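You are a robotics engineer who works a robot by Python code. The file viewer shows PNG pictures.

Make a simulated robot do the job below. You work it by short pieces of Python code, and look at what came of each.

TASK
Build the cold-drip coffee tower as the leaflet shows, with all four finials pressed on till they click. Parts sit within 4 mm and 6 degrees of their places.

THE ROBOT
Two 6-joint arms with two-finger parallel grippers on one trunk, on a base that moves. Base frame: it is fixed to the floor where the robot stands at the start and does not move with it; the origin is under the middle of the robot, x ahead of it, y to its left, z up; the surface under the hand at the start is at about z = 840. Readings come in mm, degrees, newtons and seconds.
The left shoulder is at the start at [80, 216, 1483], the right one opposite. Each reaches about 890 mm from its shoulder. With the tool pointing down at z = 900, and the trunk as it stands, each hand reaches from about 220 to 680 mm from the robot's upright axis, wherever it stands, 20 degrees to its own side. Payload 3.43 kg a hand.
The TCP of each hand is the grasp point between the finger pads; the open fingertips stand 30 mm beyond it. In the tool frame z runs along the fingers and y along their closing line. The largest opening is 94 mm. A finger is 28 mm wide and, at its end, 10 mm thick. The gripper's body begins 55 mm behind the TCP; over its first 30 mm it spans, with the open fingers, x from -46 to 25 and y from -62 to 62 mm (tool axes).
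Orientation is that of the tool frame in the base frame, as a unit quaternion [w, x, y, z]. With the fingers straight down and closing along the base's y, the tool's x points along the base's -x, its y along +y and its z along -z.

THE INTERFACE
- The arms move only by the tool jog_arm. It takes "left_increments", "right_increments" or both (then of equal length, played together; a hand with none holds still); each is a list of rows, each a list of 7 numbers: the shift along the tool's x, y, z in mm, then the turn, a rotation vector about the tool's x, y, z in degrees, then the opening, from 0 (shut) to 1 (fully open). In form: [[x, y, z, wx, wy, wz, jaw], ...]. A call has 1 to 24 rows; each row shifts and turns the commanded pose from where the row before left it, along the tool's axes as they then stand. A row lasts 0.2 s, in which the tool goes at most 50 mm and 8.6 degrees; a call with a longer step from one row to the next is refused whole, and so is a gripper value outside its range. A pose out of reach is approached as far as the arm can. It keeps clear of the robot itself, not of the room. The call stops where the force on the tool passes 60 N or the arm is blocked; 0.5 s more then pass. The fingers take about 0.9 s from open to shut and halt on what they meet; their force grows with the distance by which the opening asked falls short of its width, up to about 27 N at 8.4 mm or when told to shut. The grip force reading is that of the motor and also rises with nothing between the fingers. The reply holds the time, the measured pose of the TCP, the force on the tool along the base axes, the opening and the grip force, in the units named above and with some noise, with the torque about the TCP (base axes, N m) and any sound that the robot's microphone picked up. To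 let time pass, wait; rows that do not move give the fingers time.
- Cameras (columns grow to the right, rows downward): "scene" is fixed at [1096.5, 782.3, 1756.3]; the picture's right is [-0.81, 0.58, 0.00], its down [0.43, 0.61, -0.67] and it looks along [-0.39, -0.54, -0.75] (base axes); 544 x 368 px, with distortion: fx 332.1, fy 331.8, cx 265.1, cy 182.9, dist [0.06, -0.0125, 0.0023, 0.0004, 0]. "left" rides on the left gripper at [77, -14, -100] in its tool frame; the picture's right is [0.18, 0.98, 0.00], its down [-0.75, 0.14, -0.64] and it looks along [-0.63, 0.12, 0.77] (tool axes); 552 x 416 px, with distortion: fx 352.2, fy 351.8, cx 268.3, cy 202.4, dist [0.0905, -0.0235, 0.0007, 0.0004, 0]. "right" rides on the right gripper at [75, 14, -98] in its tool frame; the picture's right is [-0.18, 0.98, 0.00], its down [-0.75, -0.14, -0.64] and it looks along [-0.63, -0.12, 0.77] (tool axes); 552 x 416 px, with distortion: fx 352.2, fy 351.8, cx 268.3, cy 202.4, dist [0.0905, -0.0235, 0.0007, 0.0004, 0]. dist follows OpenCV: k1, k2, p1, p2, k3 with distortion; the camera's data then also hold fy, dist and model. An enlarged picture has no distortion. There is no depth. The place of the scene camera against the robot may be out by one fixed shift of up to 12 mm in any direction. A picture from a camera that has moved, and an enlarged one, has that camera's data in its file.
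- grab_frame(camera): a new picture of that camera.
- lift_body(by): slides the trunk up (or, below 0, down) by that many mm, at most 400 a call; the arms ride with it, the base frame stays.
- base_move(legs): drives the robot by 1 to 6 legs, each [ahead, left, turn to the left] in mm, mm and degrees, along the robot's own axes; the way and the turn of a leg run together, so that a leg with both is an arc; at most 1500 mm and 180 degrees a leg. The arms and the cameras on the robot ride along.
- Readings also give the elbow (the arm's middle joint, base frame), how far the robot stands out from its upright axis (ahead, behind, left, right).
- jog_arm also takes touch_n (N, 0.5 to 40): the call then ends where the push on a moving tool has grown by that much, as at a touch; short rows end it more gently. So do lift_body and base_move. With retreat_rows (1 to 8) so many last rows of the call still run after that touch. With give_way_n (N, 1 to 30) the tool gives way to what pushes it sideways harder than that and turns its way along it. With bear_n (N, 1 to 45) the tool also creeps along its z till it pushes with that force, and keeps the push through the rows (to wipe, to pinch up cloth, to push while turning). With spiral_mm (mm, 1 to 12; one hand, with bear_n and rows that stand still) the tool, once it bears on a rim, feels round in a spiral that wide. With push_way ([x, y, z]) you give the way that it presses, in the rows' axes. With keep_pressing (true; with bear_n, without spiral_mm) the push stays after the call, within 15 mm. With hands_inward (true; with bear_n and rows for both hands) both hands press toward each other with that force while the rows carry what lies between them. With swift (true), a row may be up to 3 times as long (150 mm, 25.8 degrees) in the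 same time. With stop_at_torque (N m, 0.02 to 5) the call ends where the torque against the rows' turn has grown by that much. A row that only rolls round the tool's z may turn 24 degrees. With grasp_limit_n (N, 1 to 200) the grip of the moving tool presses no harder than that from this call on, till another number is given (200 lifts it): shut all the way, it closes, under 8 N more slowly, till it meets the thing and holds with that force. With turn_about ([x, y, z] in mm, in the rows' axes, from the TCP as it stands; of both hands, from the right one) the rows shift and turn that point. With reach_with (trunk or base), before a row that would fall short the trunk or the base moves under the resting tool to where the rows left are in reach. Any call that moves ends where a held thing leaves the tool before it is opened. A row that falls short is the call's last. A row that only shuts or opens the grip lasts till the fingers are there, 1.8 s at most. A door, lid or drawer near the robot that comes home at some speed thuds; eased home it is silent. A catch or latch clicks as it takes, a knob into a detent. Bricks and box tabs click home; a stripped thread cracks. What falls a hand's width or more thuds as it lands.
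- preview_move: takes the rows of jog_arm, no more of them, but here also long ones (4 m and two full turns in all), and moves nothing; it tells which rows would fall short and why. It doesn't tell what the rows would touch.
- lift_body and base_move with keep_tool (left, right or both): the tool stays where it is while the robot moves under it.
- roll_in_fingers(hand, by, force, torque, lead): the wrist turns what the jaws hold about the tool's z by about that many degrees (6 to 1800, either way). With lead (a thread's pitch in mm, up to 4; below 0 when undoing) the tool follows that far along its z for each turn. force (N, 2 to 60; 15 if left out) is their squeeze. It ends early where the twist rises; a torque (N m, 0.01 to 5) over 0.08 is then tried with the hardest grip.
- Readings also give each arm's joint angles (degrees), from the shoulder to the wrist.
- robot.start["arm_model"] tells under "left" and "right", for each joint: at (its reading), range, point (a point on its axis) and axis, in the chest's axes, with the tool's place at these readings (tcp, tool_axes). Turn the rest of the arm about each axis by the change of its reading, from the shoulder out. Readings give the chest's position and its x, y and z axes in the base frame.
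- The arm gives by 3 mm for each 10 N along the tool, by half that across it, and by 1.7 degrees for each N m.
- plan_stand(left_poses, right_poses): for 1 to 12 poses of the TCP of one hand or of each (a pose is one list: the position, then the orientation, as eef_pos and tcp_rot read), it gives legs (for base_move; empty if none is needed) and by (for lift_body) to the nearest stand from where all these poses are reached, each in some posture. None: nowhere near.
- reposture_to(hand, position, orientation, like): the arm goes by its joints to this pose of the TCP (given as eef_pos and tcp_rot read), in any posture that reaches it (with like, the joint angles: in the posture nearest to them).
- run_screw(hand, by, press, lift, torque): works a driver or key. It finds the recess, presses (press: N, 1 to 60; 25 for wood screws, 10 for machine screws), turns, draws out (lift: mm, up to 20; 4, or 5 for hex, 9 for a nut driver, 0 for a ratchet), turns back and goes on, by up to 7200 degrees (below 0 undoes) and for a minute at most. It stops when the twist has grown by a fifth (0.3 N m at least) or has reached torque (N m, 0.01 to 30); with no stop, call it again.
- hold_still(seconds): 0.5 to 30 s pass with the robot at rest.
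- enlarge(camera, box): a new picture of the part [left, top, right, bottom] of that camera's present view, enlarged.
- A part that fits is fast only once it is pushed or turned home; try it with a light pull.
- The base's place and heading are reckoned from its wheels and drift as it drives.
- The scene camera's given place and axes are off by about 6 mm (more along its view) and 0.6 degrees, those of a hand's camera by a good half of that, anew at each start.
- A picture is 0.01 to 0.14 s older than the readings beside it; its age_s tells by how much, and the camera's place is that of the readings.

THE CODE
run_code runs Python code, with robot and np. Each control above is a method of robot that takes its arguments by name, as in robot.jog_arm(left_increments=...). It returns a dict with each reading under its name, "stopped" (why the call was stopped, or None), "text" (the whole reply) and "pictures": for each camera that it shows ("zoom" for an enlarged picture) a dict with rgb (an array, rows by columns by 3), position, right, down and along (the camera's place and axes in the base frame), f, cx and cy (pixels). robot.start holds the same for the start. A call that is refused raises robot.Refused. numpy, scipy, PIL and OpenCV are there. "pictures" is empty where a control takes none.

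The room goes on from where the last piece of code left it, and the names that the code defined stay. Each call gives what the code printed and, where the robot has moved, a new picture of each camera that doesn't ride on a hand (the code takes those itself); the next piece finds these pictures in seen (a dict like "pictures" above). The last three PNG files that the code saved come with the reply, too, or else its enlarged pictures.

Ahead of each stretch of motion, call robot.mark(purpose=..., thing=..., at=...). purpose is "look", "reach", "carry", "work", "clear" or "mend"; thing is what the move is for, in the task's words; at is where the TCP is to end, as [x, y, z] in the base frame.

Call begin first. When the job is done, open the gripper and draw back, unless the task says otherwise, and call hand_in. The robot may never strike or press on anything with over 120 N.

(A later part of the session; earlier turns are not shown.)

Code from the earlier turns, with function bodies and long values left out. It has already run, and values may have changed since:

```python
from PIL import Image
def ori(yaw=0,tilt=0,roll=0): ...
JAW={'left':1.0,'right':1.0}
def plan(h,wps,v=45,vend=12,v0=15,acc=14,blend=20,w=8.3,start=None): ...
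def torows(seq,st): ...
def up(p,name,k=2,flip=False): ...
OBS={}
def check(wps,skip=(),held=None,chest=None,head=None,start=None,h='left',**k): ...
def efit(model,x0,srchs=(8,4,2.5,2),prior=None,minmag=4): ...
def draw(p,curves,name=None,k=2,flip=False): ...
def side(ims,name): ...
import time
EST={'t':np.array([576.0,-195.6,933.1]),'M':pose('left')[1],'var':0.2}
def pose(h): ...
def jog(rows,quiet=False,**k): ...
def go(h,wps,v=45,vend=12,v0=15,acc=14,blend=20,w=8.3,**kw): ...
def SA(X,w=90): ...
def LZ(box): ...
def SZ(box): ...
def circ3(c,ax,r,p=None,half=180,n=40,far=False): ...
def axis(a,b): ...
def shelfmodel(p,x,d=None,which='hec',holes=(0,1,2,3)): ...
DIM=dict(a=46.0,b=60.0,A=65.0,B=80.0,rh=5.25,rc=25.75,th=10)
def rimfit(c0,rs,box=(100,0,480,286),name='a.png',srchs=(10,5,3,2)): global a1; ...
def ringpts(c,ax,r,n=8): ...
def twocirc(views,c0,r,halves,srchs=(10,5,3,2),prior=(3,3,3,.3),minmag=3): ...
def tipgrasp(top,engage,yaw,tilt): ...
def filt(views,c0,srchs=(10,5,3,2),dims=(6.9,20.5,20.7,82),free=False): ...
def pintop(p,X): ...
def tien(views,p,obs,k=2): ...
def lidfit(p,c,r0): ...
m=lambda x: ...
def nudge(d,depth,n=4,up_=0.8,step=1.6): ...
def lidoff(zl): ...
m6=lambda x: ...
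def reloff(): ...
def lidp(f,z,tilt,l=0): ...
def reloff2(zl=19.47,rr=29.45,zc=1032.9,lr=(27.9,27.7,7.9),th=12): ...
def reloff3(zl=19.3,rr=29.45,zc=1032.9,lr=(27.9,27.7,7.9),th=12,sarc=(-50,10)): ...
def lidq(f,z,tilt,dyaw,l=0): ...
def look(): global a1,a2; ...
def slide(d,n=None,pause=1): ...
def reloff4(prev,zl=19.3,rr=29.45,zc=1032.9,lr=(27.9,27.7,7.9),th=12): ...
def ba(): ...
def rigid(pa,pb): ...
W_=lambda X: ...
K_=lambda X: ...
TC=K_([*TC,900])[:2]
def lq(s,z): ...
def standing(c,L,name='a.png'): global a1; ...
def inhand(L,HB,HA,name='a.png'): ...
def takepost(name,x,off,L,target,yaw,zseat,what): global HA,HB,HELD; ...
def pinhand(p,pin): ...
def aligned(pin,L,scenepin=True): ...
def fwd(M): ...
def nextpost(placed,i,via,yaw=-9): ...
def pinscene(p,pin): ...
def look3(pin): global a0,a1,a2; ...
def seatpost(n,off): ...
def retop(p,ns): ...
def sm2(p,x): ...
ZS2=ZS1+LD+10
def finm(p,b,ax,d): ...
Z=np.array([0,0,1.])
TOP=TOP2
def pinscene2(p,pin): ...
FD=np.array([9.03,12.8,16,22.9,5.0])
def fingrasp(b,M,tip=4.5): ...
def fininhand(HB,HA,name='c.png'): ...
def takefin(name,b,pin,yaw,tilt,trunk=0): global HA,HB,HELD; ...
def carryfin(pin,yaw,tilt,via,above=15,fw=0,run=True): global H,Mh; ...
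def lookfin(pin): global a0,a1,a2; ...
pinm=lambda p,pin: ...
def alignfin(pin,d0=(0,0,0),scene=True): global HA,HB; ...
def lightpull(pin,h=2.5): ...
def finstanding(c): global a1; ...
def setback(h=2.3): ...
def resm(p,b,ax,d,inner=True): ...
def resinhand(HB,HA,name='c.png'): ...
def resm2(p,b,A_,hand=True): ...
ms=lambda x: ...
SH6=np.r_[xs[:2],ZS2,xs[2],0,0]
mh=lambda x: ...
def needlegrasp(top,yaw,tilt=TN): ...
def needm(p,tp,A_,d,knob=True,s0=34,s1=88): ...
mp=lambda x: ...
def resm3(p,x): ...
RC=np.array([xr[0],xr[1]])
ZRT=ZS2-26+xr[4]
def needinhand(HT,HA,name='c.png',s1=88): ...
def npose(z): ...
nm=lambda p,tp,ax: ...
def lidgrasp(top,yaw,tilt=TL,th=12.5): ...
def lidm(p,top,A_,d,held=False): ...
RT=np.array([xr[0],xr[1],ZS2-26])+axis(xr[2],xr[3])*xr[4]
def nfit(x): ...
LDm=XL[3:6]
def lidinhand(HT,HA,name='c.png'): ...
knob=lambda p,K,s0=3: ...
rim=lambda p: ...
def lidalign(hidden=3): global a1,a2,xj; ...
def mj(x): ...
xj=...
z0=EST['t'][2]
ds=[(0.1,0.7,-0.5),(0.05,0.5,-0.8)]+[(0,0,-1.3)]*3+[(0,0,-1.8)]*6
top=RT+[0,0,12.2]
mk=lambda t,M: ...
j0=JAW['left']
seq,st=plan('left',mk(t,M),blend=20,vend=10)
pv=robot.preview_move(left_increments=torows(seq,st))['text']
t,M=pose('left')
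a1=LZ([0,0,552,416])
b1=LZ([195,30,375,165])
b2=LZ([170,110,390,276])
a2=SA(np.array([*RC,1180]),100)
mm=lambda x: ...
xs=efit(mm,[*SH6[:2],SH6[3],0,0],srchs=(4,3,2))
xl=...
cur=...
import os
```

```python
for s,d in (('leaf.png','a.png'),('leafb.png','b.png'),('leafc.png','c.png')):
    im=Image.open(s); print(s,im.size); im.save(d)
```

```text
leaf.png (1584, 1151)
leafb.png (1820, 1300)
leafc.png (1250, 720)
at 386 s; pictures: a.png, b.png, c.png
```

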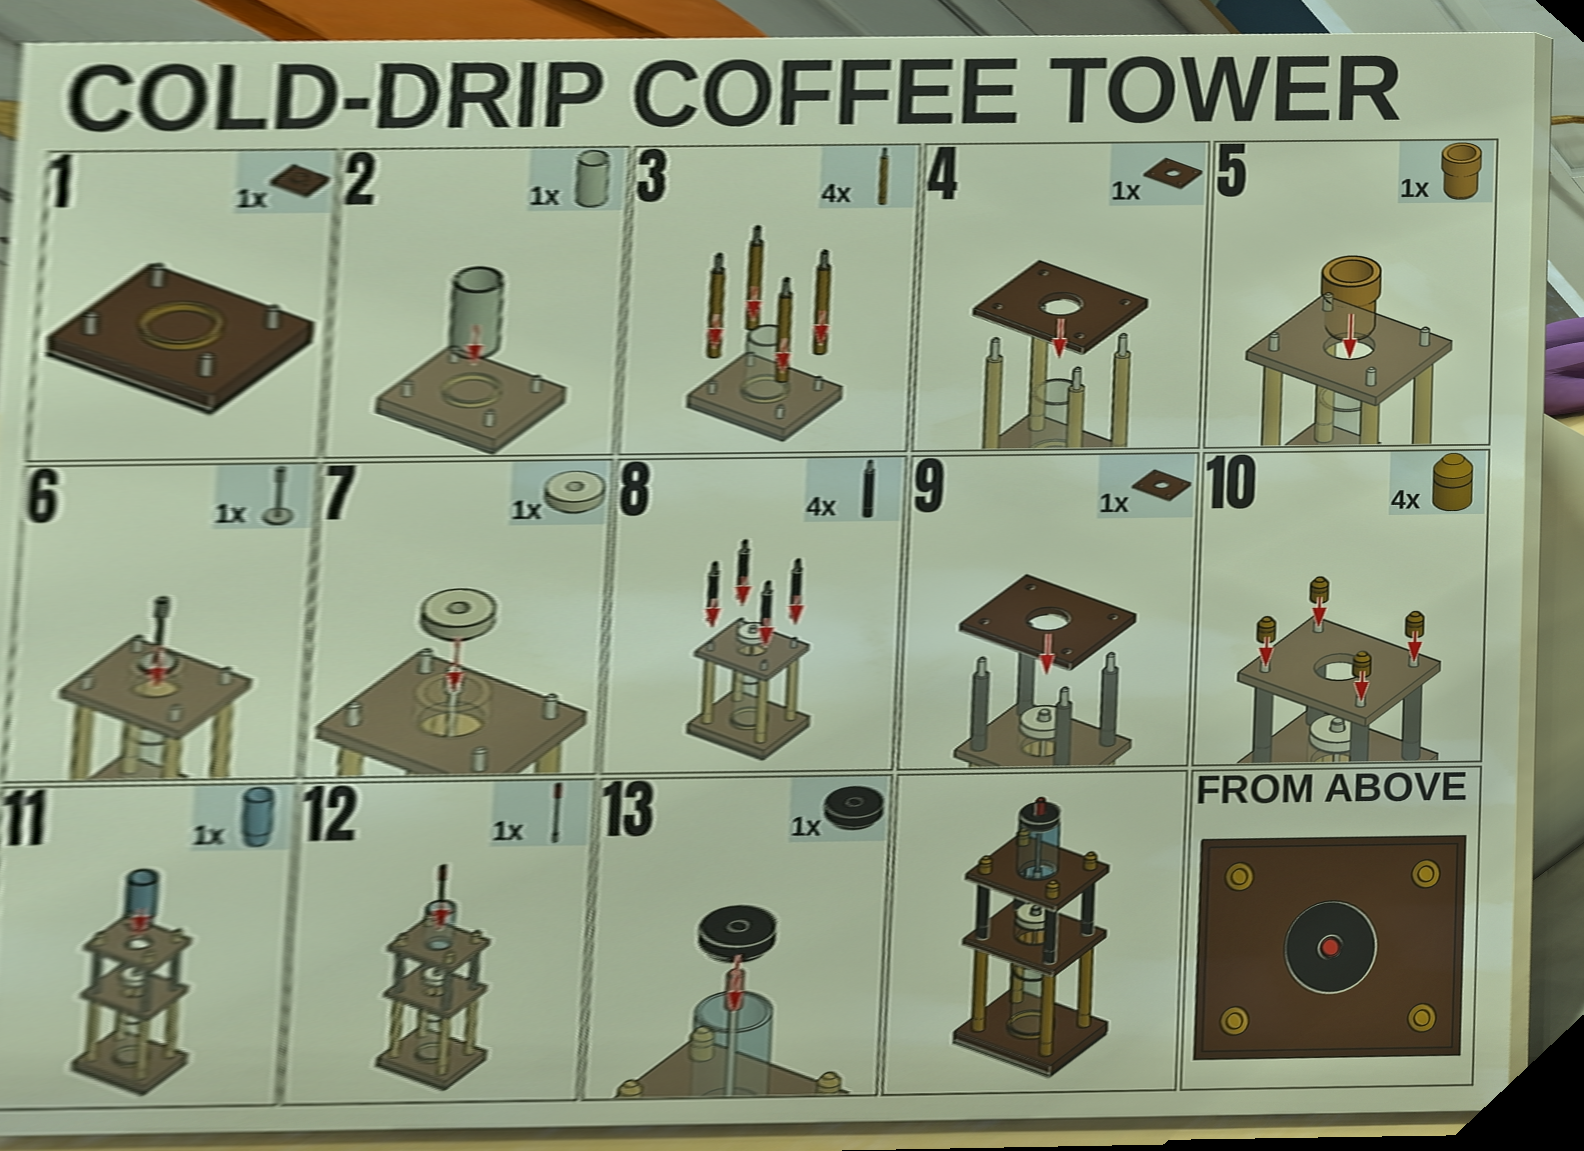

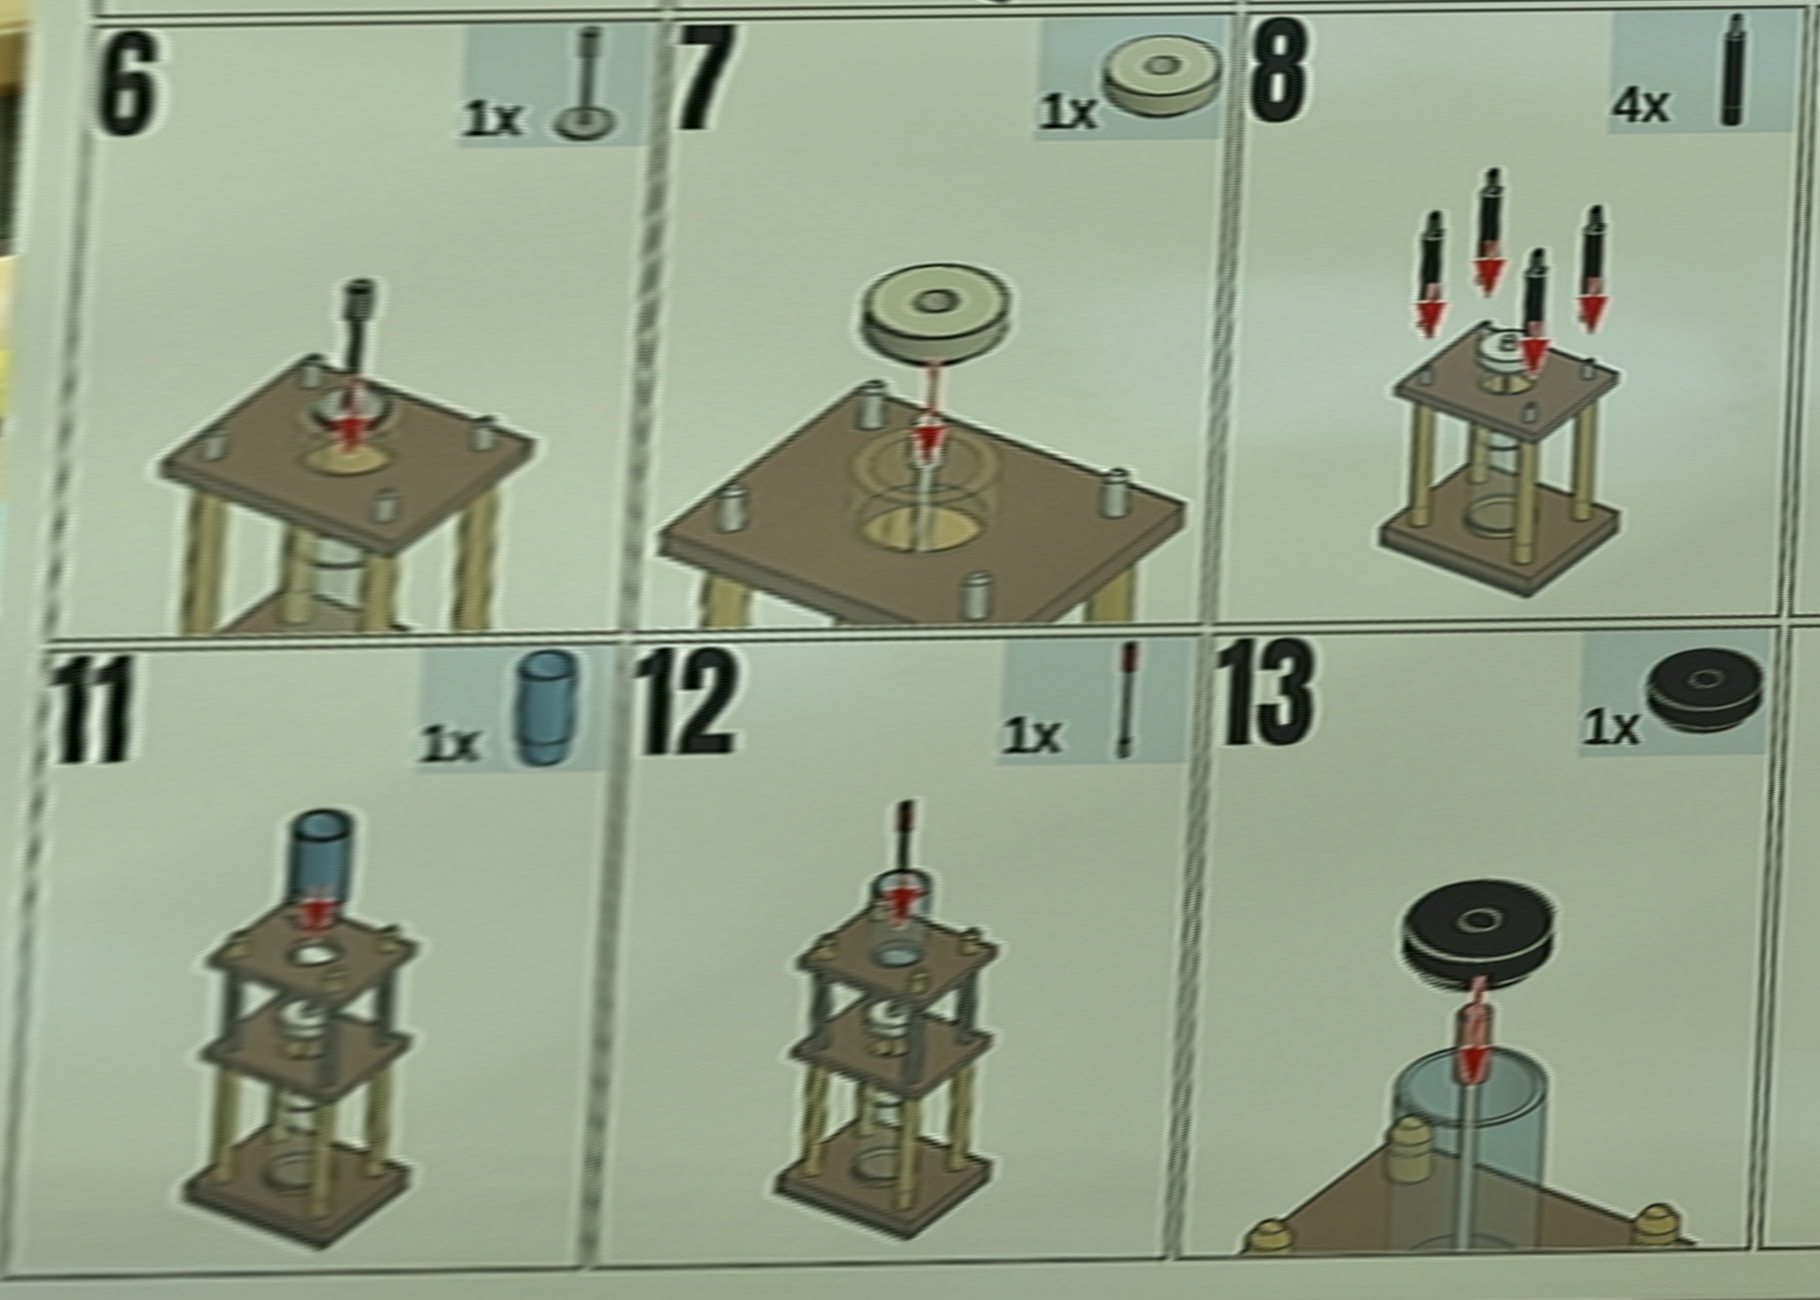

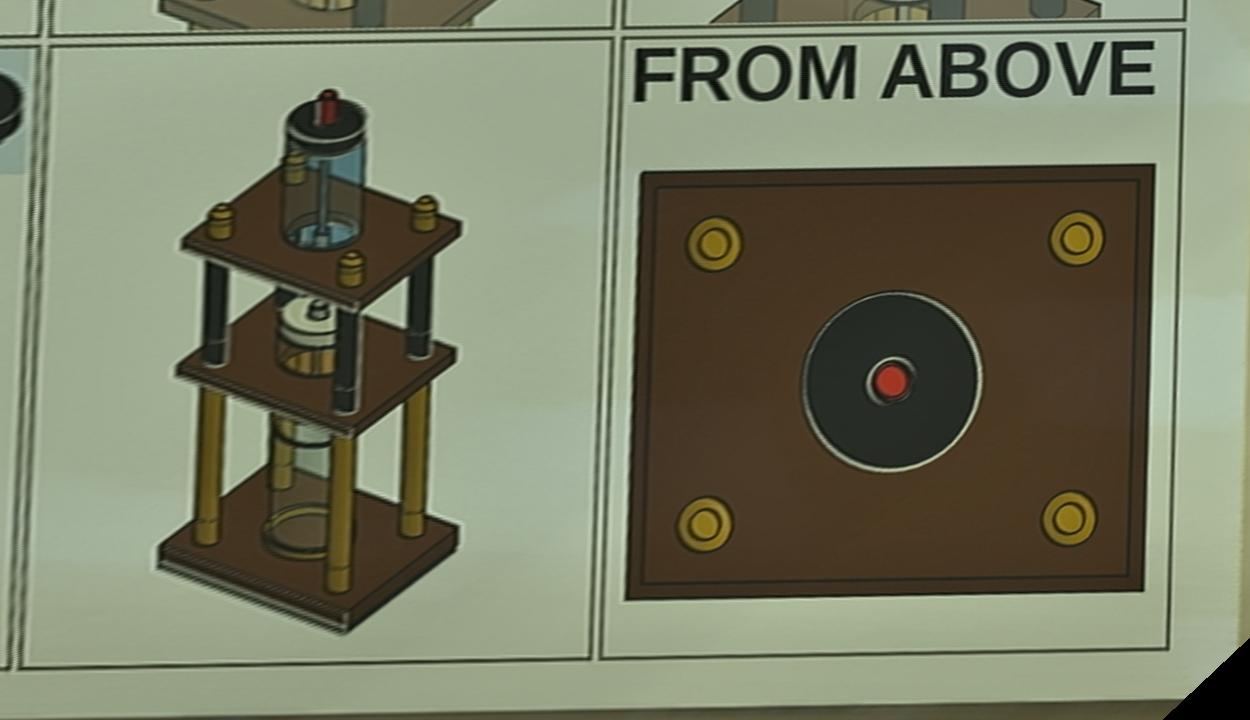

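Request:
hand_in()

```text
Handed in.
```

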